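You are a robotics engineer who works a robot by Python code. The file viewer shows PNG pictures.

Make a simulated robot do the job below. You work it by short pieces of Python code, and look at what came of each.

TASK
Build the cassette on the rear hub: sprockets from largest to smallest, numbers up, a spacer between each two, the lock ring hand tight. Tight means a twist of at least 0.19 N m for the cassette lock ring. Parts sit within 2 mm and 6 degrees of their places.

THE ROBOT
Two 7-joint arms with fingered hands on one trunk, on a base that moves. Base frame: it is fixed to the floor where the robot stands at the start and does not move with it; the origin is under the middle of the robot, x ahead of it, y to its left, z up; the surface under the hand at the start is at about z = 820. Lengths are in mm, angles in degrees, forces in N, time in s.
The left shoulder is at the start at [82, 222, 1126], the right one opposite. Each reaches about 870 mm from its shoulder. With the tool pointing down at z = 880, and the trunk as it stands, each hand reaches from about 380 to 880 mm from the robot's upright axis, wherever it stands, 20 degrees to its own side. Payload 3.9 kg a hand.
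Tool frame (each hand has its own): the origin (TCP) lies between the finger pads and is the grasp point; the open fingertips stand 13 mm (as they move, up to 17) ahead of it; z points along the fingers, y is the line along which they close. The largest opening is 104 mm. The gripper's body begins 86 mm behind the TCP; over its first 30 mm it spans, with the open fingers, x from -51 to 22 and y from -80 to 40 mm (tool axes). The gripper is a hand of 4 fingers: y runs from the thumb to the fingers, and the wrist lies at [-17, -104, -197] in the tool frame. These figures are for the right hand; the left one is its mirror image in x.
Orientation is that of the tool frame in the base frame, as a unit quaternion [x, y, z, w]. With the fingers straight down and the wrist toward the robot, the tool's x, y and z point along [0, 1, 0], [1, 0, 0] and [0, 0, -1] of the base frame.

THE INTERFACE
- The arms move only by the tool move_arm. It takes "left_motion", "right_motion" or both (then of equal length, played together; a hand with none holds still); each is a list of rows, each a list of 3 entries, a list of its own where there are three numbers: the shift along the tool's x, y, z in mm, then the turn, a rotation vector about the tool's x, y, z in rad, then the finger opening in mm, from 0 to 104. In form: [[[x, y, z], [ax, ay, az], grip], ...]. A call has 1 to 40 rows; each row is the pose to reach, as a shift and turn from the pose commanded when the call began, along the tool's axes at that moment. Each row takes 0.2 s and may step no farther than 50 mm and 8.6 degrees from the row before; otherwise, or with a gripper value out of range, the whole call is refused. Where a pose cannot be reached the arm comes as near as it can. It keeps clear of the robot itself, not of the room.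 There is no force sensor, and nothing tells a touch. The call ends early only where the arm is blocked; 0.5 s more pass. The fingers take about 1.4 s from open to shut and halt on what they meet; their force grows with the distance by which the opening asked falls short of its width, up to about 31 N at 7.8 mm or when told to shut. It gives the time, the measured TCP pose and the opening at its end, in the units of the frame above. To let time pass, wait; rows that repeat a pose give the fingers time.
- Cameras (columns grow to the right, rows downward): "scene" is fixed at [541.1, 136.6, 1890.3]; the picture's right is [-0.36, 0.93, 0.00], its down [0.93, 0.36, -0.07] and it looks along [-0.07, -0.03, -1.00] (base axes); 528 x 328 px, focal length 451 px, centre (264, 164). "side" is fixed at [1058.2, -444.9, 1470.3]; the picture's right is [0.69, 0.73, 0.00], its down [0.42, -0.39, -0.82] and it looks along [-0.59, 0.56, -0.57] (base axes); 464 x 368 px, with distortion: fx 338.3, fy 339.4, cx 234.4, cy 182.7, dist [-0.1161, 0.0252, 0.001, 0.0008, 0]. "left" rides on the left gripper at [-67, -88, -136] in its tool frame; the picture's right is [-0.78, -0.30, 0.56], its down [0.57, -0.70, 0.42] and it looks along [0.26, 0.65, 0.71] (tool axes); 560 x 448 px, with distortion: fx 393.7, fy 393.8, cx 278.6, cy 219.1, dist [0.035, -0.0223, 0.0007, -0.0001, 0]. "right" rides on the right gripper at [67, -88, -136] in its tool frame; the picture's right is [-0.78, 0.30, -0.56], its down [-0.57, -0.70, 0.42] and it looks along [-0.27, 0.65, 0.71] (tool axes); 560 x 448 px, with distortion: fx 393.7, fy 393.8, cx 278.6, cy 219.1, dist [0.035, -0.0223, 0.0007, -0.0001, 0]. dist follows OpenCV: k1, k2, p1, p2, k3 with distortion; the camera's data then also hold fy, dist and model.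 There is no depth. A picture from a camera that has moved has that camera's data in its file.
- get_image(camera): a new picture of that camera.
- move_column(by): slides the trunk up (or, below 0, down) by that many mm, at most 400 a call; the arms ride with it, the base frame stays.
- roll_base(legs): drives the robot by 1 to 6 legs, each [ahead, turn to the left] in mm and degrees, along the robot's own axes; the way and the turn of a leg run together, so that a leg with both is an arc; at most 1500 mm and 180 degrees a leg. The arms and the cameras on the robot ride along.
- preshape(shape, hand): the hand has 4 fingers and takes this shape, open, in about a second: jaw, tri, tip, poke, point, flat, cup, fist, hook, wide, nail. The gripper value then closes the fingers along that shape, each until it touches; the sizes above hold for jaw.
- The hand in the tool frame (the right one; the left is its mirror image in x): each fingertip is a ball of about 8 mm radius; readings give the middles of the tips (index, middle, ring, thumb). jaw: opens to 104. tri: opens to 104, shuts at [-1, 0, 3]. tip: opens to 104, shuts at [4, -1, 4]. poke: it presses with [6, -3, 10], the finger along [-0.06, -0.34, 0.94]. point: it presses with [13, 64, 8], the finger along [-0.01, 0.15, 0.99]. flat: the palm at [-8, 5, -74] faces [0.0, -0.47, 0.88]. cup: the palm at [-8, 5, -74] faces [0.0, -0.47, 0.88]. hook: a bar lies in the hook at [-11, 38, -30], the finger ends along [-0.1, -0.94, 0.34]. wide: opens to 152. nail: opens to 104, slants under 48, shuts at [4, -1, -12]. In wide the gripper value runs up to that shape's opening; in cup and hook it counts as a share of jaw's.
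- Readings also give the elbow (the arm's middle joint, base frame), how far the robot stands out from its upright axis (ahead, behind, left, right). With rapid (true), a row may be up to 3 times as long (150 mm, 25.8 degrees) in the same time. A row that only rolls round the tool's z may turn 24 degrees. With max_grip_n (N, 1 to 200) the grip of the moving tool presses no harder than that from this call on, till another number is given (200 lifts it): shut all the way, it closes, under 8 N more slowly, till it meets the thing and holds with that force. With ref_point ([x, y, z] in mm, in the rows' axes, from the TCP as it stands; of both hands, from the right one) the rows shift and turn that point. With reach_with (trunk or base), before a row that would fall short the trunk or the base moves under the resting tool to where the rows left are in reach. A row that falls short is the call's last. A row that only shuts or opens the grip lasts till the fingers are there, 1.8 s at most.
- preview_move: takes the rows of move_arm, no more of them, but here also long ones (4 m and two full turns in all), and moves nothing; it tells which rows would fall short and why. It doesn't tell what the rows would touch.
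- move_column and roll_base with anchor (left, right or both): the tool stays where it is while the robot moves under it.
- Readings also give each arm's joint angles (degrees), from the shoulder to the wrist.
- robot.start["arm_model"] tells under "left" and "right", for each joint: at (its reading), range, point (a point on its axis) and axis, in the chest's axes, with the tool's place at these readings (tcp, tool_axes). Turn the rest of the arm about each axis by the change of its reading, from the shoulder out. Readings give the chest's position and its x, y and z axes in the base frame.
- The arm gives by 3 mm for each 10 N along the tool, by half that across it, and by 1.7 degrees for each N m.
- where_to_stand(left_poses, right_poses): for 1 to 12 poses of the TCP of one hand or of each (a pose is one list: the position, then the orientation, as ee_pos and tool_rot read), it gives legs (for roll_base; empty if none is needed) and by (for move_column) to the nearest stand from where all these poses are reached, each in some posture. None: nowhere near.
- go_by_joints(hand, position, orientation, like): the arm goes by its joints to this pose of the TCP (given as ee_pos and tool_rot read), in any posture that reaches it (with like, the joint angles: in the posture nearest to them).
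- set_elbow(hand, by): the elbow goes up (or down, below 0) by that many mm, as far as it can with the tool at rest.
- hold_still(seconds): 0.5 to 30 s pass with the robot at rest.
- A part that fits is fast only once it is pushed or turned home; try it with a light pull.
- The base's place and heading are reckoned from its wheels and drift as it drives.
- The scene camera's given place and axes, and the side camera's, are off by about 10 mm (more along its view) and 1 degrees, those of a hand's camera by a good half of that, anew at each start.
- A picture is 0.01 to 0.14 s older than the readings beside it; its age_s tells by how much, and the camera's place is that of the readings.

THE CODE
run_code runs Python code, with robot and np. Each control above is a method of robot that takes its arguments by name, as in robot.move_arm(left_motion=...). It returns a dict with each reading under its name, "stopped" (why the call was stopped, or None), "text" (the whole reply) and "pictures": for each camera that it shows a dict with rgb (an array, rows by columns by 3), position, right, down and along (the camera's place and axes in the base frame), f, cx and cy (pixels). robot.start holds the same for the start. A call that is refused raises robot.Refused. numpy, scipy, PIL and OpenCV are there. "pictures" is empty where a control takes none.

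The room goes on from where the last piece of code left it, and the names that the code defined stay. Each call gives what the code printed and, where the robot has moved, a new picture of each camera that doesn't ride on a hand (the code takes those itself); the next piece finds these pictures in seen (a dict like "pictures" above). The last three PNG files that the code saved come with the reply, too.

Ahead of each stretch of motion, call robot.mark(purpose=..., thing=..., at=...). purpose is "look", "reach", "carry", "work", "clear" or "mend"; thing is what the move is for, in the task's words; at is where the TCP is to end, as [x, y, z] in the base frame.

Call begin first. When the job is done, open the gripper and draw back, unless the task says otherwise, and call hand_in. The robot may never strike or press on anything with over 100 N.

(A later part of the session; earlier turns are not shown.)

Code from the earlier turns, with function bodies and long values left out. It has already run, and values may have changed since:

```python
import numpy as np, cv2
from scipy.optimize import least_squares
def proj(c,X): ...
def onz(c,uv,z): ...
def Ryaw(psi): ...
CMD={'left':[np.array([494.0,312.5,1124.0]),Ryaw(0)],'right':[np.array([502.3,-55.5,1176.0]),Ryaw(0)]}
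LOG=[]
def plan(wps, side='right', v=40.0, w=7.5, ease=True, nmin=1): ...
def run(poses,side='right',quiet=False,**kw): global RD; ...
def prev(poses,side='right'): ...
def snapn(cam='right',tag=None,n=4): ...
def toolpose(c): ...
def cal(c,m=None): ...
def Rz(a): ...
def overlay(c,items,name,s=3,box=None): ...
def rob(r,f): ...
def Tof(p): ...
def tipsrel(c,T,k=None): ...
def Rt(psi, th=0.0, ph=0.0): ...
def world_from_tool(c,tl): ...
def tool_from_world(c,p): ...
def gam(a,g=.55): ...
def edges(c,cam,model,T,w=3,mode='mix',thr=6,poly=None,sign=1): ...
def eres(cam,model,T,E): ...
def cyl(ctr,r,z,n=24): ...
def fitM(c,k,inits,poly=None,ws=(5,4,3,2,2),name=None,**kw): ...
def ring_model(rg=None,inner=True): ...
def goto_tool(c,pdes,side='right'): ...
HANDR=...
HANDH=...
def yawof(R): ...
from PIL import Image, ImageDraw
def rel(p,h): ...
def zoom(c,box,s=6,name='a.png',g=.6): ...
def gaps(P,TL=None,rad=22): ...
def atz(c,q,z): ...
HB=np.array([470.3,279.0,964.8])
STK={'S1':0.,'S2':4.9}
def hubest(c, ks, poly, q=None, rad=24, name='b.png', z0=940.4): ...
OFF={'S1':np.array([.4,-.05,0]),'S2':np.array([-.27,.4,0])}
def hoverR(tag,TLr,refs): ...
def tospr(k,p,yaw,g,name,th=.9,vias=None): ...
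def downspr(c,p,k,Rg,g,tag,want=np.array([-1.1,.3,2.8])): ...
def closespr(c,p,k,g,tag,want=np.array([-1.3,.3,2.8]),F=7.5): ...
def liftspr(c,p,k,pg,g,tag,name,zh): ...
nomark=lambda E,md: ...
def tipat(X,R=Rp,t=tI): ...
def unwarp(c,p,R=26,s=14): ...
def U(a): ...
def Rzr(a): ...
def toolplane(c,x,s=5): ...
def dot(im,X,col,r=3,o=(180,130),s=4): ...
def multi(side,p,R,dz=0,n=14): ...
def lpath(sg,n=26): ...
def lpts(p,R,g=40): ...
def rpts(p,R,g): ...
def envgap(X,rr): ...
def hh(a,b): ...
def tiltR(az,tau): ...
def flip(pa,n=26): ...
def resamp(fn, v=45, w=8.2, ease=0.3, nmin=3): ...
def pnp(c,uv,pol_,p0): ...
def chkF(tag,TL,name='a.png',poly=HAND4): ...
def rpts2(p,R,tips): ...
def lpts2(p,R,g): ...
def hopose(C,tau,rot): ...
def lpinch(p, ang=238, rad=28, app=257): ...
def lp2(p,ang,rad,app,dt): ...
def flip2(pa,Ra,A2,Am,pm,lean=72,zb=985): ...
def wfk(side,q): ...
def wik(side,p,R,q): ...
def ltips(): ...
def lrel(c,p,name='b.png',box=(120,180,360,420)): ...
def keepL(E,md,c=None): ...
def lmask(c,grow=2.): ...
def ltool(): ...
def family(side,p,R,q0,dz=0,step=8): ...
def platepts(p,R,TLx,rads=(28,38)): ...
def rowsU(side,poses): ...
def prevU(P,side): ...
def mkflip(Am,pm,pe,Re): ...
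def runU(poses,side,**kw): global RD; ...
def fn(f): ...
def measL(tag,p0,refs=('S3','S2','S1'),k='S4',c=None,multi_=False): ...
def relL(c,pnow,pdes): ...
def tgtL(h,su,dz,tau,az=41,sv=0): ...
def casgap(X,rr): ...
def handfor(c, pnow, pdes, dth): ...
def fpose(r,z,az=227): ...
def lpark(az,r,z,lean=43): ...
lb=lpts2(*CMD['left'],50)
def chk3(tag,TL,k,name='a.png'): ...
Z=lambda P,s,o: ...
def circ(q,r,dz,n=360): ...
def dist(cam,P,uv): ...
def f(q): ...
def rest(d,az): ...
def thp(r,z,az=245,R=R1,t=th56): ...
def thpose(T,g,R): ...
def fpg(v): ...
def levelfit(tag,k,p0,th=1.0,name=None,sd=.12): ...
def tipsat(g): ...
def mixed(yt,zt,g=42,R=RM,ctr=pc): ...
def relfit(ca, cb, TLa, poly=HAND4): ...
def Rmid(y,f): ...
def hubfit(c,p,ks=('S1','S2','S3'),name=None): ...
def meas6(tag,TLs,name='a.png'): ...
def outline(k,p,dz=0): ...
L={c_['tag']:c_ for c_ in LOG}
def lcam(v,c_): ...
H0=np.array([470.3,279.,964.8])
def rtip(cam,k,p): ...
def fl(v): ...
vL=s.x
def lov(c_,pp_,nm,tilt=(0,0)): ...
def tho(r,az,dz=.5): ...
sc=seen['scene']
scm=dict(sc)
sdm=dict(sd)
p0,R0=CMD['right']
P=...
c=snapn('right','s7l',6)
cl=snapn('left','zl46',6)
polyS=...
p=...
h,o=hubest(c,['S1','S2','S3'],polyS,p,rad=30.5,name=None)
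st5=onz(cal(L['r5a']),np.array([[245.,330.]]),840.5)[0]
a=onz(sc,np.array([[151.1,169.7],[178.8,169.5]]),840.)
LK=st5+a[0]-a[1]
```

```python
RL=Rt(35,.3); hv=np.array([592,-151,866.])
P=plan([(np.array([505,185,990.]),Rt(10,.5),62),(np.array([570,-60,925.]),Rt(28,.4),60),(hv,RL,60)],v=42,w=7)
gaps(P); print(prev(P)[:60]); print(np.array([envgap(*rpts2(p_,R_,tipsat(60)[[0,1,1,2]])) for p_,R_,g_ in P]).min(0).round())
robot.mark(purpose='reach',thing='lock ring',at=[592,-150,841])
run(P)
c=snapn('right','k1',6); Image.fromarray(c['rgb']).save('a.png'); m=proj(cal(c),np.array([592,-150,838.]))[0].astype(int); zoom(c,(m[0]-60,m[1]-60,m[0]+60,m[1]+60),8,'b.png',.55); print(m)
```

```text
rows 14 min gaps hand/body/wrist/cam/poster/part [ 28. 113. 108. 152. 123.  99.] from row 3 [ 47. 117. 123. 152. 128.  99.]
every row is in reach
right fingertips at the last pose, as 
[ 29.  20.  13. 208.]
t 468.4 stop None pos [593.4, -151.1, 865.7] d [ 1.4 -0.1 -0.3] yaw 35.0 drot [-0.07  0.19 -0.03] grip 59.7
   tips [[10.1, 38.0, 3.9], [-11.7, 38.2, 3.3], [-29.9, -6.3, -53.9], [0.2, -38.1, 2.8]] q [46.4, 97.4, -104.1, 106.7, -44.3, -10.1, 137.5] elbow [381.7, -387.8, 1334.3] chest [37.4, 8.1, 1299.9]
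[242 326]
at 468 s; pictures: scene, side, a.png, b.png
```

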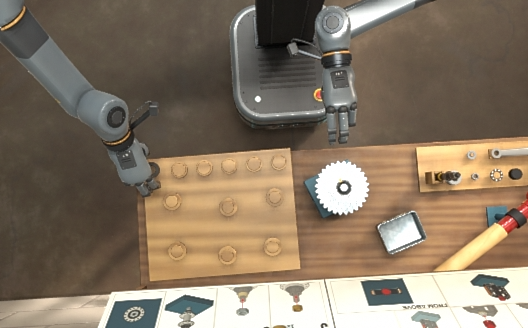

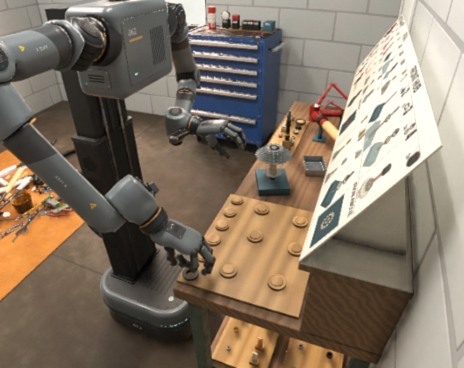

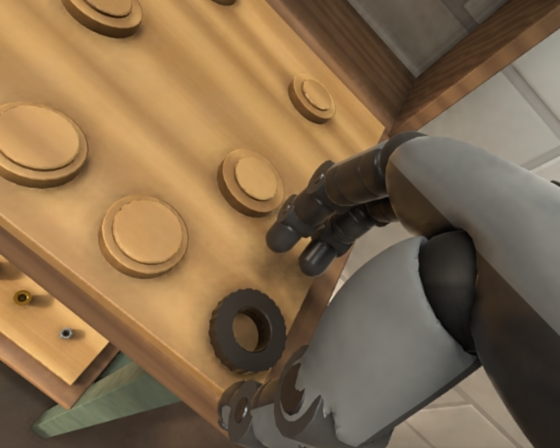

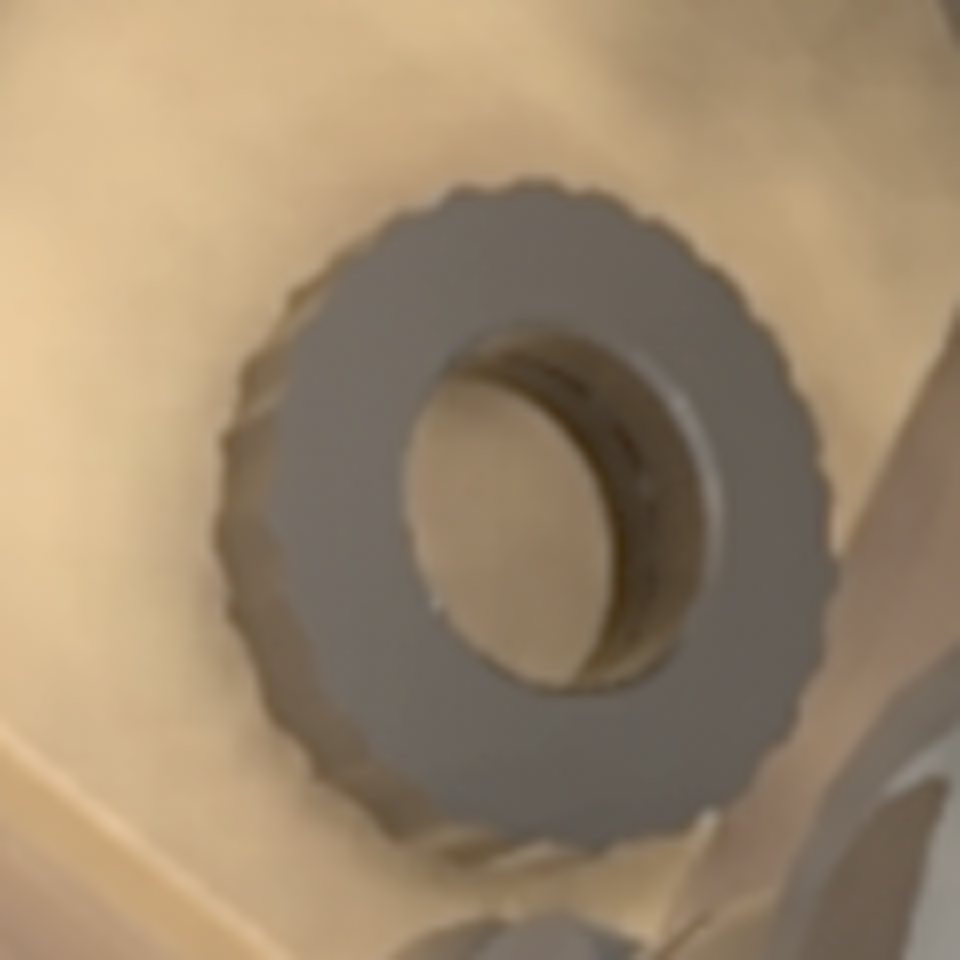

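```python
cm=cal(c); o_=(m[0]-60,m[1]-60)
to=Z([(460,188),(535,182),(605,198),(680,235),(740,295),(790,375),(820,470),(838,570),(822,665),(790,745),(720,812),(600,850),(520,842),(440,805),(370,750),(315,680),(280,590),(266,500),(280,410),(325,310),(390,225)],8,o_)
ti=Z([(530,320),(610,340),(680,395),(720,490),(712,590),(670,665),(580,697),(490,668),(425,585),(403,480),(420,395),(465,340)],8,o_)
bi=Z([(470,378),(540,405),(590,470),(613,560),(600,640),(575,680)],8,o_)
bo=Z([(295,300),(243,380),(222,450),(217,535),(232,615),(268,705),(322,778),(400,842),(470,862)],8,o_)
def fk(v):
    x,y,zt,ro_,ri_,th_=v
    return np.r_[dist(cm,cyl(v,ro_,zt,360),to),dist(cm,cyl(v,ri_,zt,360),ti),dist(cm,cyl(v,ri_-.4,829.8,360),bi),dist(cm,cyl(v,ro_,zt-th_,360),bo)]
s=least_squares(fk,[592,-150,840,19.5,10.5,5]); vk=s.x; print(vk.round(2),np.sqrt(np.mean(s.fun**2)).round(2),toolpose(c)[0])
cc=dict(c); cc['rgb']=gam(c['rgb'],.55)
overlay(cc,[(proj(cm,cyl(vk,vk[3],vk[2],72)),(255,0,0)),(proj(cm,cyl(vk,vk[4],vk[2],48)),(255,0,0)),(proj(cm,cyl(vk,vk[4]-.4,829.8,48)),(0,255,0)),(proj(cm,cyl(vk,vk[3],vk[2]-vk[5],72)),(0,255,255))],'a.png',8,(o_[0],o_[1],o_[0]+120,o_[1]+120))
# check of the height scale on the empty spacer stand
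zoom(c,(90,185,200,290),8,'b.png',.8)
```

```text
[ 593.96 -152.89  841.64   19.49   11.08    6.55] 0.4 [ 592.83528679 -151.52961896  865.54431587]
at 468 s; pictures: a.png, b.png
```

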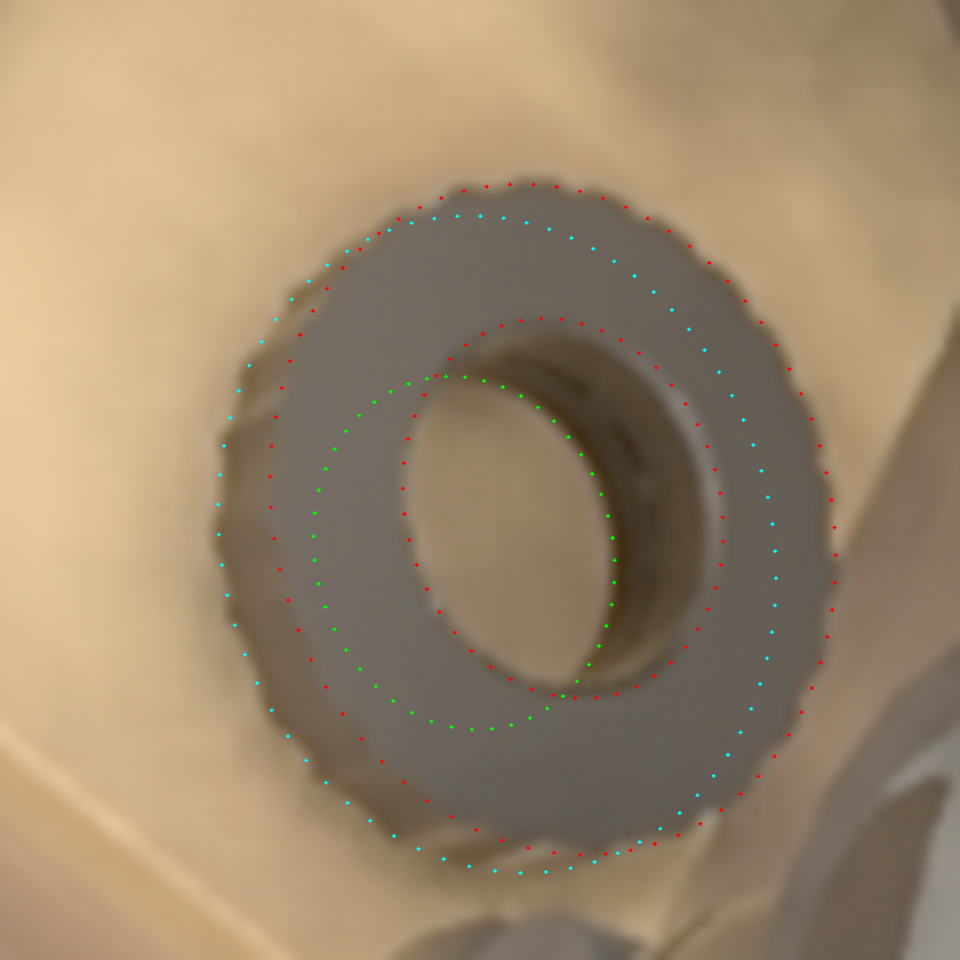

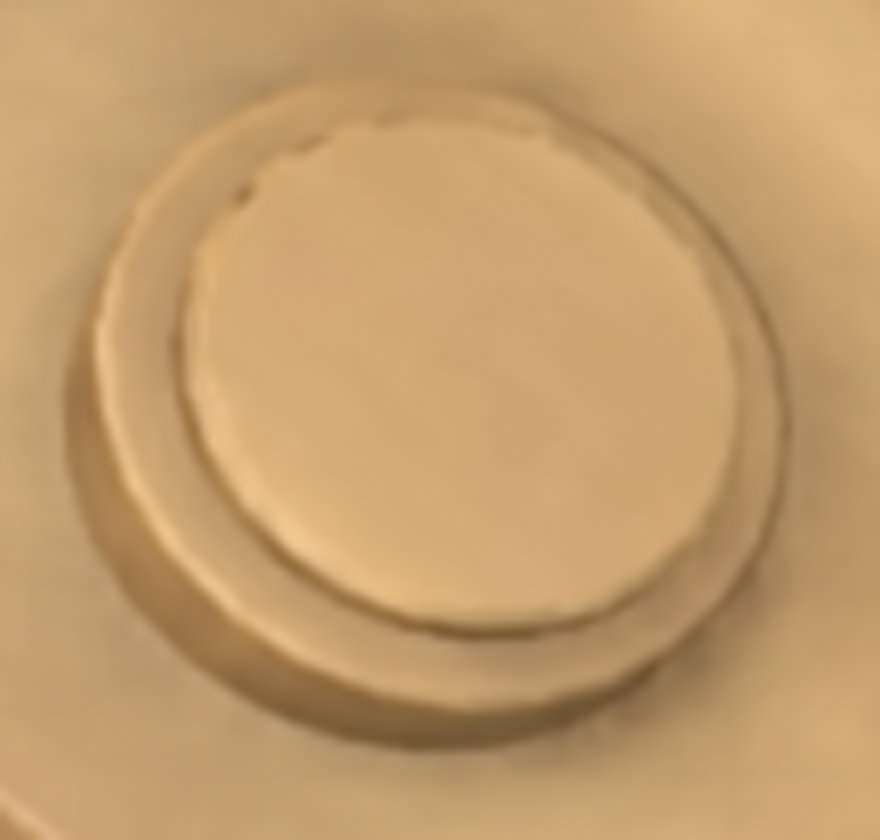

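```python
RK=[19.5,11.0,6.5]; TK=np.array([-1.1,-.4,1.7])
t=goto_tool(c,vk[:3]-RL@TK); p0,R0=CMD['right']; print(t)
run([(p0*.6+t*.4,RL,57),(p0*.25+t*.75,RL,53),(p0*.07+t*.93,RL,50),(t,RL,50)])
c=snapn('right','k2',5)
def fitK(c,q0,name='a.png',sdt=.15,sdz=3,poly=None,ws=(6,4,3,2,2),inner=True):
    md=ring_model(RK); cam=cal(c); p=np.array(q0[:5],float); pr=(p.copy(),np.array([9,9,sdz,sdt,sdt])); poly=HANDR if poly is None else poly
    for w in ws:
        E=edges(c,cam,md,Tof(np.r_[p,0]),w,'mag',5,poly)
        mk=~(E['face']&(E['idx']>=72)); 
        if not inner: mk&=E['idx']<72
        E={a:b[mk] for a,b in E.items()}
        s=least_squares(lambda q:np.r_[rob(eres(cam,md,Tof(np.r_[q,0]),E)/.3,1),(q-pr[0])/pr[1]],p); p=s.x
    e=eres(cam,md,Tof(np.r_[p,0]),E); print('lock',p.round(2),len(e),'med %.2f'%np.median(np.abs(e)),np.sqrt(np.diag(np.linalg.pinv(s.jac.T@s.jac))).round(2))
    if name:
        T=Tof(np.r_[p,0]); uv=proj(cam,T[0]+md[0]@T[1][:,:2].T); x0,y0=np.maximum(uv.min(0)-25,0).astype(int); x1,y1=np.minimum(uv.max(0)+25,[560,448]).astype(int)
        cc=dict(c); cc['rgb']=gam(c['rgb'],.55); overlay(cc,[(uv,(255,0,0)),(E['m'],(0,255,0))],name,7,(x0,y0,x1,y1))
    return np.r_[p,0]
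q=fitK(c,np.r_[vk[:3],0,0]); tipsrel(c,Tof(q))
```

```text
[ 592.81079142 -151.23192774  843.79415006]
t 469.5 stop None pos [593.3, -152.1, 843.6] d [ 0.5 -0.9 -0.2] yaw 35.0 drot [ 0.03  0.14 -0.03] grip 49.2
   tips [[10.5, 31.7, 4.1], [-11.1, 32.8, 4.1], [-29.9, -6.3, -53.9], [0.5, -31.7, 2.5]] q [41.0, 93.8, -99.6, 102.5, -49.0, -10.3, 141.8] elbow [385.0, -386.4, 1316.5] chest [37.6, 7.9, 1299.9]
lock [ 595.22 -150.2   842.1    -0.03   -0.1 ] 60 med 0.26 [0.21 0.04 0.29 0.14 0.14]
   tip r 33.4 ang 54.4 h -4.0 
   tip r 34.2 ang 17.2 h -4.1 
   tip r 30.3 ang -67.9 h 53.7 
   tip r 31.9 ang -147.2 h -2.7 
   in tool [-0.65  0.23 -0.05] axis [0.29 0.19] tool [ 594.66 -149.8   842.05]
at 470 s; pictures: scene, side, a.png
```

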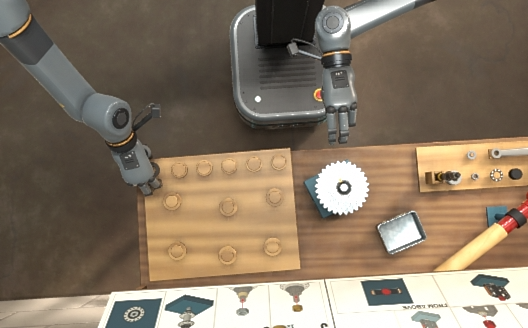

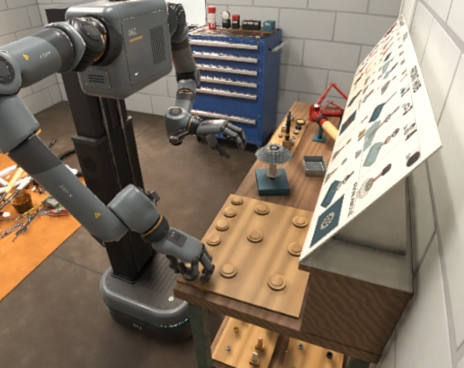

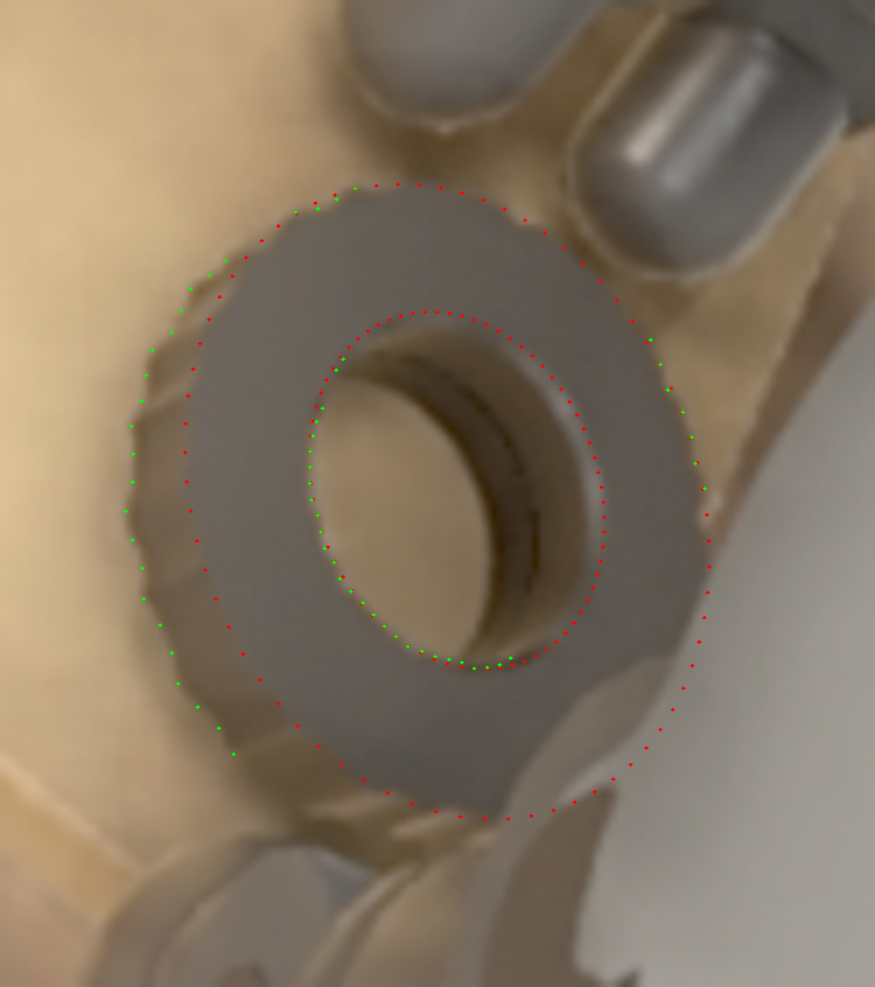

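```python
p0,R0=CMD['right']; qk=q.copy(); TLk=tool_from_world(c,q)
run([(p0,R0,24)]*3,max_grip_n=10)
robot.mark(purpose='carry',thing='lock ring',at=[470,279,978])
run([(p0+[0,0,3],R0,24),(p0+[0,0,10],R0,24),(p0+[-1,4,22],R0,24)])
c=snapn('right','k3',5); q=fitK(c,world_from_tool(c,TLk),sdt=2); tipsrel(c,Tof(q)); TLk=tool_from_world(c,q)
```

```text
t 471.0 stop None pos [593.2, -152.1, 843.5] d [ 0.4 -0.9 -0.3] yaw 35.0 drot [ 0.03  0.14 -0.03] grip 33.8
   tips [[9.4, 23.6, 3.4], [-10.9, 25.0, 3.3], [-30.7, -5.8, -61.8], [0.2, -24.9, 2.2]] q [41.1, 93.7, -99.6, 102.5, -49.0, -10.3, 141.8] elbow [385.0, -386.4, 1316.5] chest [37.5, 7.8, 1299.9]
t 472.1 stop None pos [590.7, -147.1, 864.4] d [-1.1  0.1 -1.4] yaw 34.8 drot [ 0.03  0.14 -0.18] grip 33.4
   tips [[9.4, 23.6, 3.4], [-10.2, 25.1, 4.1], [-30.0, -4.8, -63.9], [0.2, -24.9, 2.2]] q [46.4, 97.0, -104.3, 107.2, -42.0, -10.9, 135.3] elbow [380.8, -386.0, 1330.9] chest [37.3, 8.1, 1299.8]
lock [ 594.77 -147.4   862.26    0.75   -1.12] 55 med 0.29 [0.32 0.04 0.44 0.61 0.43]
   tip r 24.4 ang 61.4 h -2.2 
   tip r 24.9 ang 14.5 h -3.0 
   tip r 29.2 ang -65.7 h 65.5 
   tip r 26.7 ang -148.8 h -0.1 
   in tool [-1.52  1.71  1.59] axis [ 0.18 -1.01] tool [ 592.49 -147.14  863.84]
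at 472 s; pictures: scene, side, a.png
```

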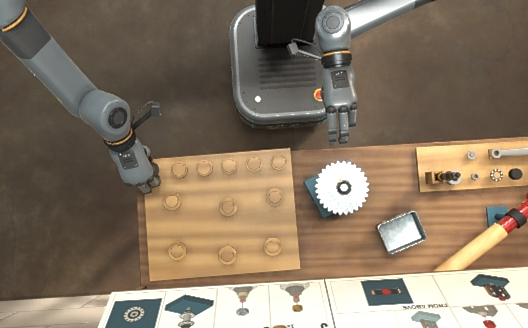

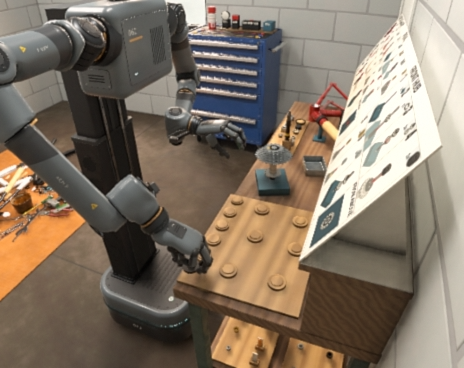

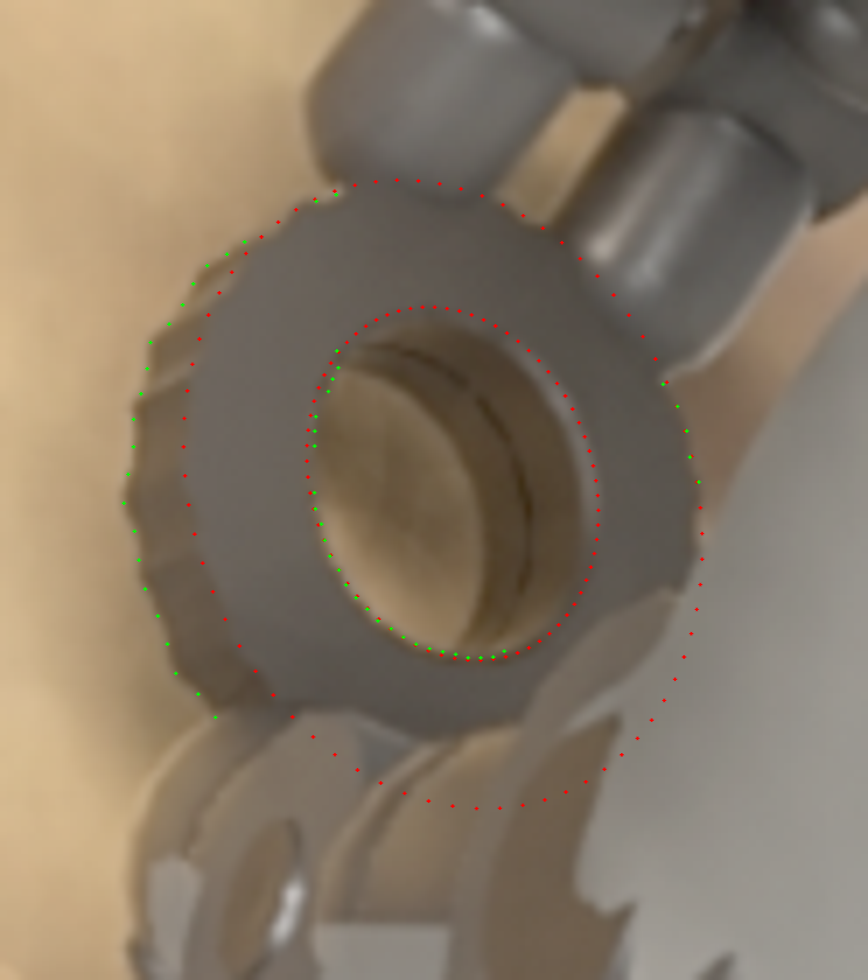

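```python
TLk=(np.array([-1.2,.9,.7]),Ryaw(0).T@np.eye(3)*0+ (Rt(35,.3).T@Rz(0)))
RH=Rt(106,.3); tE=np.array([HB[0]+.4,HB[1]+.1,HB[2]+19.5])-RH@TLk[0]+np.array([-.5,0,.6])
P=plan([(np.array([578,-100,905.]),Rt(45,.3),24),(np.array([530,80,975.]),Rt(75,.3),24),(np.array([487,225,998.]),Rt(99,.3),24),(tE,RH,24)],v=27,w=6)
gaps(P); print(prev(P)[:60]); tp4=[[9.4,23.6,3.4],[-10.2,25,4],[-30,-5,-64],[.2,-25,2.2]]
print(np.array([envgap(*rpts2(p_,R_,tp4)) for p_,R_,g_ in P]).min(0).round(),'left gap',min(hh(rpts2(p_,R_,tp4),lb) for p_,R_,g_ in P).round(),[np.round(x[0]).tolist() for x in P[-5:]])
run(P)
c=snapn('right','k4',6); zoom(c,(150,200,370,420),4,'c.png',.6)
q=fitK(c,world_from_tool(c,TLk),sdt=1); tipsrel(c,Tof(q))
cl=snapn('left','zl47',6); zoom(cl,(220,130,380,260),7,'b.png',.6)
```

```text
rows 21 min gaps hand/body/wrist/cam/poster/part [ 11. 107. 100. 165. 126.  99.] from row 3 [ 11. 107. 100. 165. 126.  99.]
every row is in reach
right fingertips at the last pose, as 
[ 23.   8.  22. 184.] left gap 86.0 [[487.0, 224.0, 998.0], [482.0, 240.0, 997.0], [477.0, 254.0, 993.0], [473.0, 266.0, 990.0], [469.0, 278.0, 986.0]]
t 476.8 stop None pos [468.6, 277.1, 983.3] d [-0.7 -0.8 -2.3] yaw 106.1 drot [0.36 0.24 0.1 ] grip 32.9
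   tips [[8.6, 24.1, 3.9], [-10.2, 25.1, 4.1], [-29.9, -3.2, -63.9], [-0.5, -24.1, 1.7]] q [102.0, 40.5, -126.8, 95.7, -7.0, 14.3, 100.7] elbow [489.3, -95.7, 1387.0] chest [38.4, 8.7, 1299.6]
lock [470.16 278.42 985.36  -0.75   0.13] 44 med 0.27 [0.13 0.41 0.55 0.57 0.48]
   tip r 26.0 ang 126.5 h -4.8 
   tip r 27.1 ang 85.0 h -4.9 
   tip r 29.6 ang 7.4 h 62.5 
   tip r 23.9 ang -73.8 h -3.7 
   in tool [-0.45 -0.11 -1.43] axis [-0.15  1.3 ] tool [469.69 278.41 983.93]
at 477 s; pictures: scene, side, c.png, a.png, b.png
```

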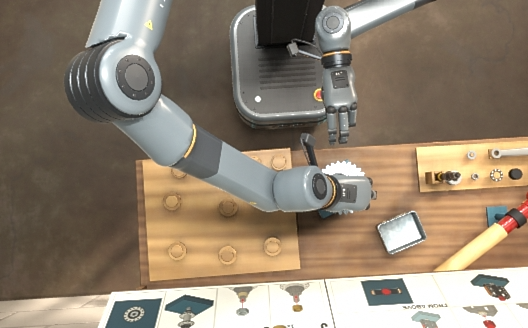

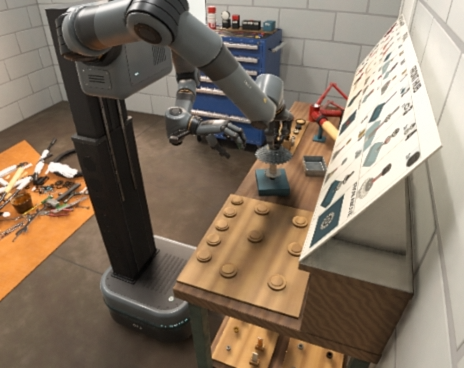

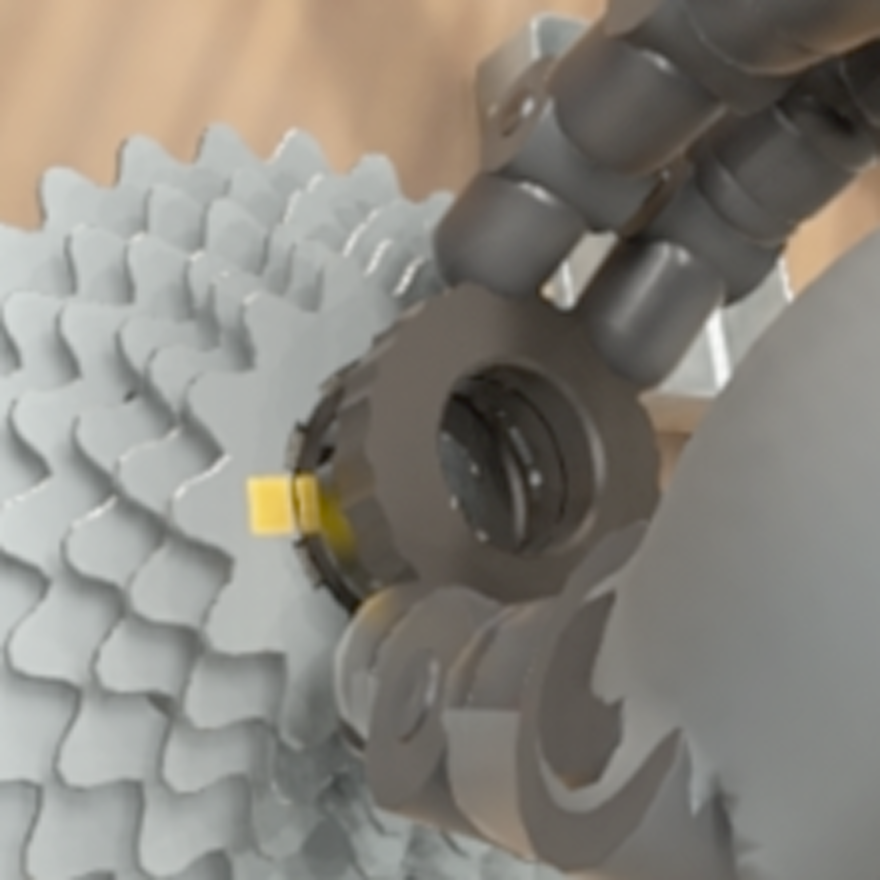

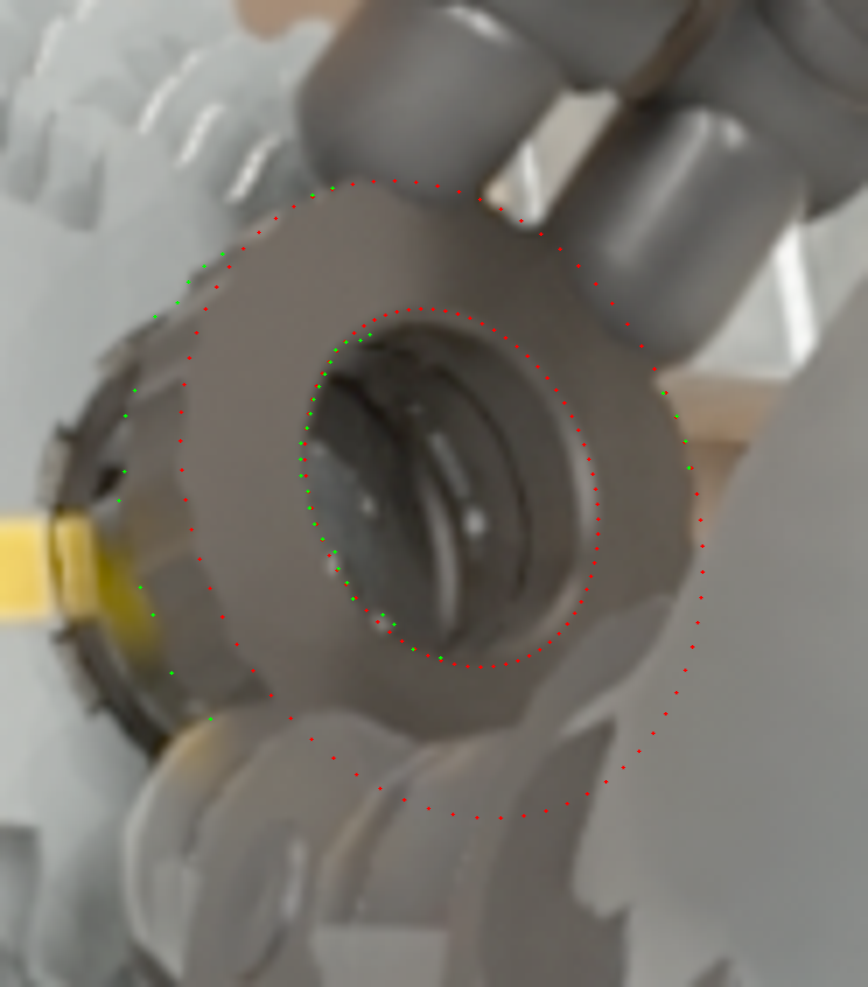

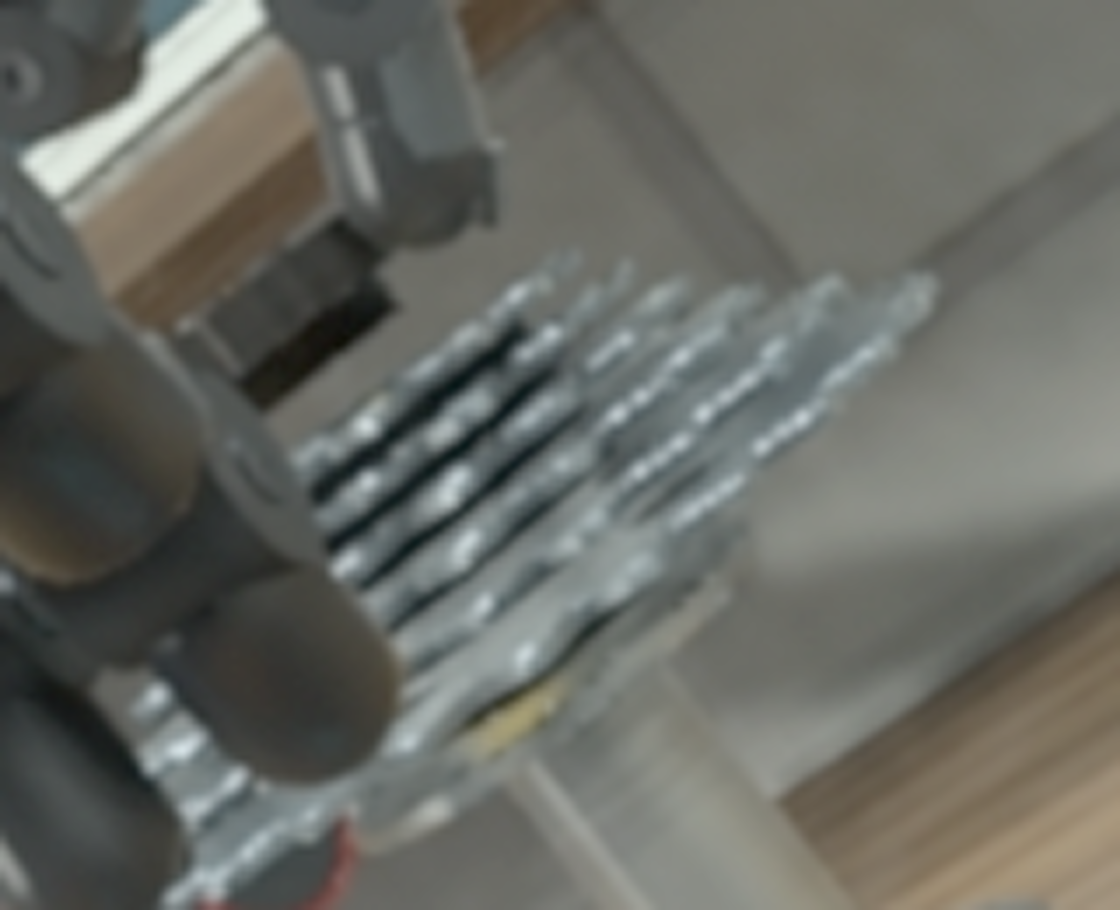

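```python
def lovK(c_,off,nm,box=(235,140,335,220),dv=(0,0)):
    cam=lcam(vL,c_); cc=dict(c_); cc['rgb']=gam(cc['rgb'],.55); o=H0+off
    it=[(proj(cam,outline(k,np.r_[H0[:2]-OFF.get(k,np.zeros(3))[:2],H0[2]+z_,0,0,-130.6],-.95))+dv,(0,255,0)) for k,z_ in (('S5',-4.4),('S6',.6))]
    it+=[(proj(cam,np.vstack([cyl(o,19.5,o[2],36),cyl(o,19.5,o[2]-6.7,36),cyl(o,13.3,o[2]-12,24)]))+dv,(255,0,0))]
    overlay(cc,it,nm,11,box)
lovK(cl,[0,0,19.5],'b.png')
polyK=np.array([[560,180],[430,120],[350,120],[290,160],[255,225],[250,265],[228,290],[218,320],[222,350],[228,400],[225,448],[560,448]],float)
STK['S6']=24.8; OFF['S6']=np.array([.45,0,-.5])
h,o=hubest(c,['S1','S3','S6'],polyK,None,name='a.png'); print('ring-hub',(q[:3]-h).round(2),'by TL',(world_from_tool(c,TLk)[:3]-h).round(2))
```

```text
score 55 S1 [ 469.06  278.9   940.31    0.03   -0.07 -130.35] 26 med 0.12 [0.05 0.15 0.22 0.11 0.14 0.08]
score 41 S3 [ 469.17  279.25  949.7     0.05    0.01 -129.88] 17 med 0.19 [0.09 0.21 0.27 0.14 0.14 0.15]
score 26 S6 [ 469.09  277.86  966.02   -0.04   -0.   -131.68] 16 med 0.17 [0.12 0.32 0.53 0.15 0.15 0.29]
hub [[469.46, 278.85, 964.51], [469.37, 279.05, 964.0], [469.54, 277.86, 964.92]]
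ring-hub [ 0.71 -0.17 20.88] by TL [ 1.13  1.03 18.76]
at 477 s; pictures: b.png, a.png
```

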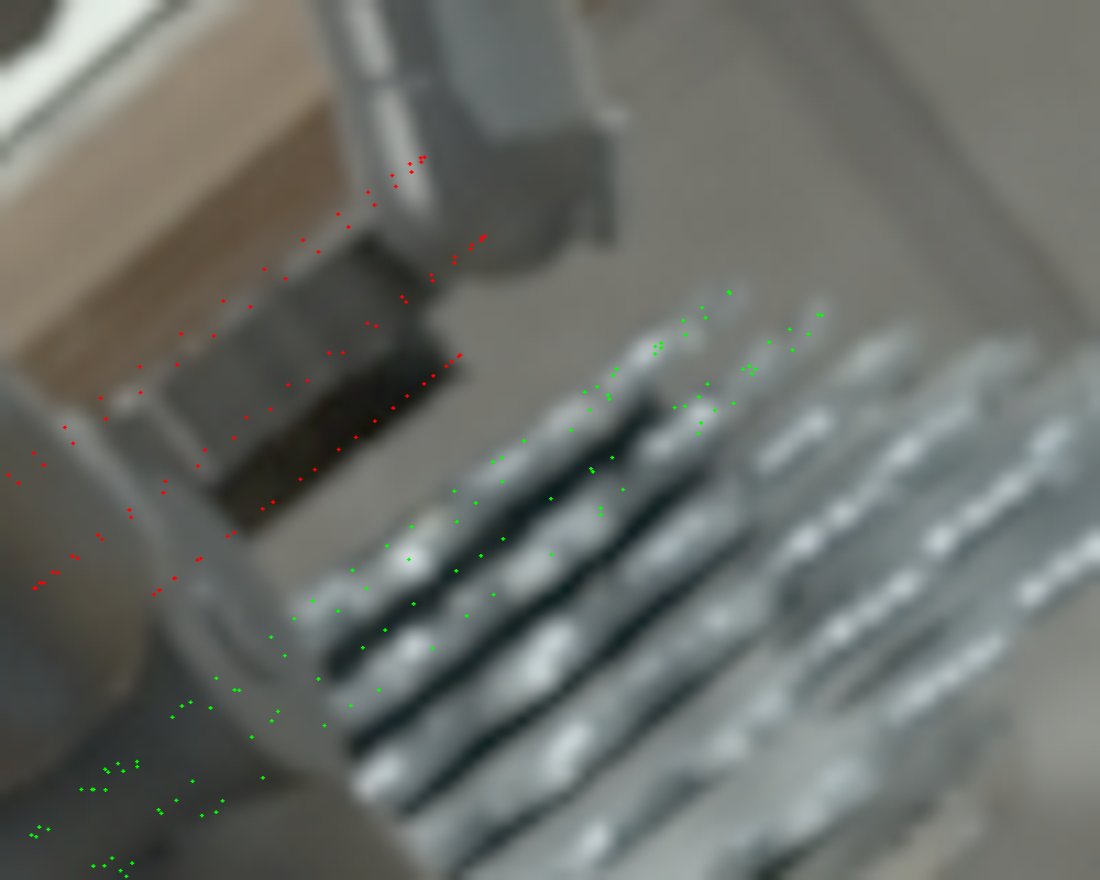

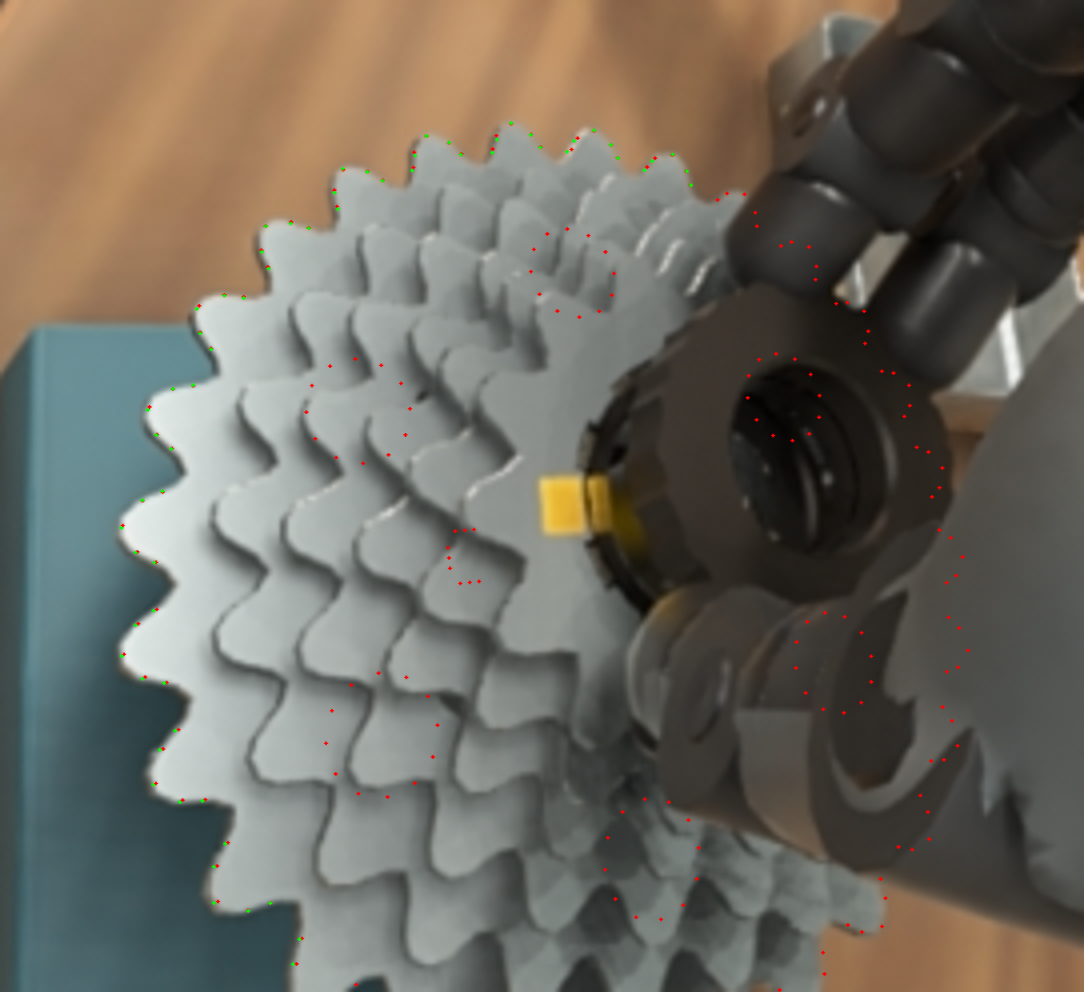

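```python
TLk=(np.array([-1.5,1.45,1.1]),TLk[1]); RK=[19.5,11.0,7.0]
p0,R0=CMD['right']
run([(p0+[-.8,-.8,-2.5],R0,24),(p0+[-1.3,-1.3,-5],R0,24)])
c=snapn('right','k5',6); zoom(c,(190,250,330,390),7,'c.png',.5)
h,o=hubest(c,['S1','S2','S3'],polyK,None,name=None); print('by TL',(world_from_tool(c,TLk)[:3]-h).round(2))
cl=snapn('left','zl48',6); lovK(cl,[0,0,13.5],'b.png')
```

```text
t 477.8 stop None pos [468.4, 276.5, 979.7] d [ 0.4 -0.1 -0.9] yaw 106.1 drot [-0.08  0.06  0.1 ] grip 32.9
   tips [[8.6, 24.1, 3.9], [-10.2, 25.1, 4.1], [-29.9, -3.2, -63.9], [-0.5, -24.1, 1.7]] q [101.8, 40.0, -127.2, 95.5, -7.0, 13.9, 100.7] elbow [491.6, -92.7, 1385.2] chest [38.5, 8.7, 1299.6]
score 56 S1 [ 469.74  278.07  939.91   -0.17   -0.05 -130.35] 25 med 0.12 [0.05 0.15 0.2  0.11 0.14 0.09]
score 52 S2 [ 470.43  278.05  944.55   -0.06   -0.09 -130.73] 17 med 0.20 [0.08 0.17 0.23 0.13 0.14 0.13]
score 41 S3 [ 469.83  278.59  949.47   -0.02   -0.03 -129.68] 15 med 0.24 [0.09 0.21 0.27 0.14 0.15 0.15]
hub [[470.14, 278.02, 964.11], [470.16, 278.45, 963.85], [470.03, 278.39, 963.77]]
by TL [ 0.07 -0.06 13.93]
at 478 s; pictures: scene, side, c.png, b.png
```

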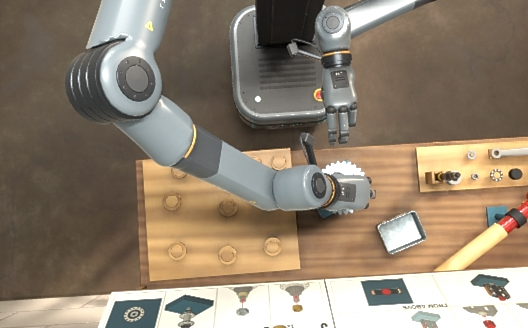

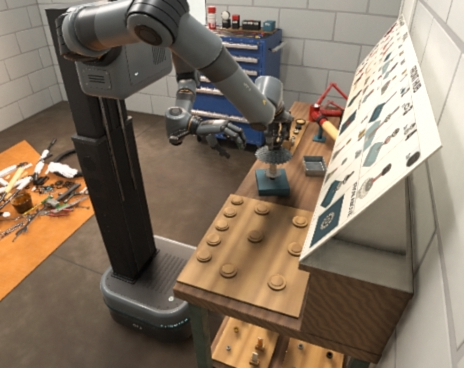

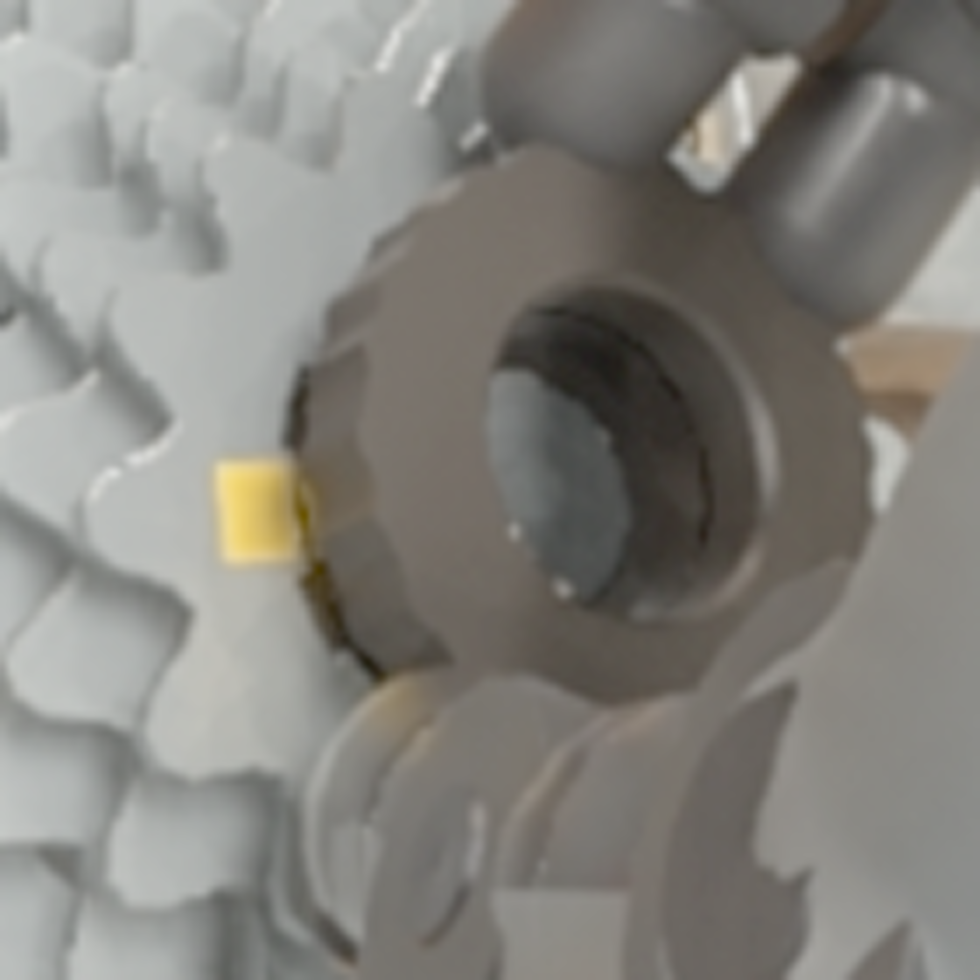

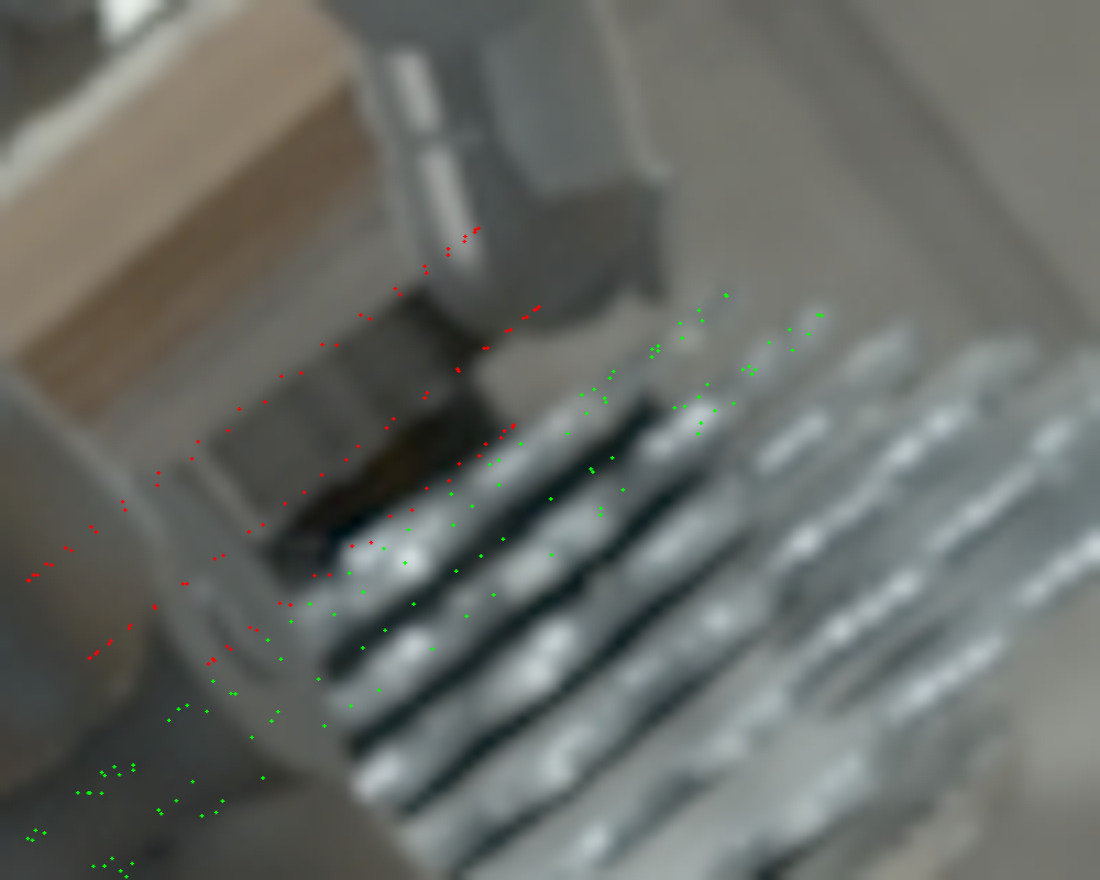

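```python
L={c_['tag']:c_ for c_ in LOG}
import io,contextlib
D=[]
for t in ['k5','k4','r5i','r5j','r5h','s7l','s7e','s7f','s7g','s7j','s5g','s5k','r4h','r4d']:
    c_=L[t]
    try:
        with contextlib.redirect_stdout(io.StringIO()):
            sv=dict(STK); h_,o=hubest(c_,['S1'],HANDH,None,name=None)
        tp,tR=toolpose(c_); hc=c_['cmd']['right'][0]+(h_-tp); D.append([yawof(tR),*hc]); print(t,round(yawof(tR)),hc.round(2))
    except Exception as e: print(t,e)
```

```text
k5 106 [468.99 278.21 965.76]
k4 106 [469.07 278.34 966.17]
r5i 58 [468.98 277.85 965.88]
r5j 58 [469.37 278.69 964.85]
r5h 25 [470.08 278.94 966.38]
s7l 2 [469.55 279.87 966.43]
s7e -16 [470.85 278.07 965.73]
s7f -17 [470.41 279.42 965.25]
s7g -17 [469.5  279.51 965.44]
s7j -17 [469.53 279.13 965.39]
s5g 75 [468.72 278.53 965.46]
s5k 75 [469.4  278.73 965.34]
r4h 25 [469.45 278.71 965.5 ]
r4d 25 [469.41 279.43 965.95]
at 478 s; pictures: none, as the robot has not moved
```

```python
p0,R0=CMD['right']
robot.mark(purpose='carry',thing='lock ring',at=[468,277,977])
run([(p0+[0,0,-1.5],R0,24),(p0+[0,0,-2.9],R0,24)])
c=snapn('right','k6',6); zoom(c,(190,250,330,390),7,'c.png',.5)
h,o=hubest(c,['S1','S3'],polyK,None,name=None); print('by TL',(world_from_tool(c,TLk)[:3]-h).round(2))
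cl=snapn('left','zl49',6); lovK(cl,[0,0,10.6],'b.png')
```

```text
t 478.5 stop None pos [469.4, 276.3, 978.3] d [ 1.4 -0.3  0.6] yaw 106.1 drot [-0.08  0.06  0.1 ] grip 32.8
   tips [[8.6, 24.1, 3.9], [-10.2, 25.1, 4.1], [-29.9, -3.2, -63.9], [-0.5, -24.1, 1.7]] q [101.6, 39.9, -127.1, 95.4, -7.0, 13.8, 100.6] elbow [490.8, -95.5, 1388.9] chest [38.1, 8.5, 1299.7]
score 52 S1 [ 468.75  280.02  941.01   -0.03   -0.03 -130.48] 25 med 0.10 [0.05 0.14 0.2  0.11 0.14 0.09]
score 47 S3 [ 469.13  280.61  950.09    0.03    0.03 -130.04] 15 med 0.28 [0.1  0.21 0.28 0.14 0.15 0.16]
hub [[469.15, 279.97, 965.21], [469.33, 280.41, 964.39]]
by TL [ 0.11 -0.41 12.51]
at 478 s; pictures: scene, side, c.png, b.png
```

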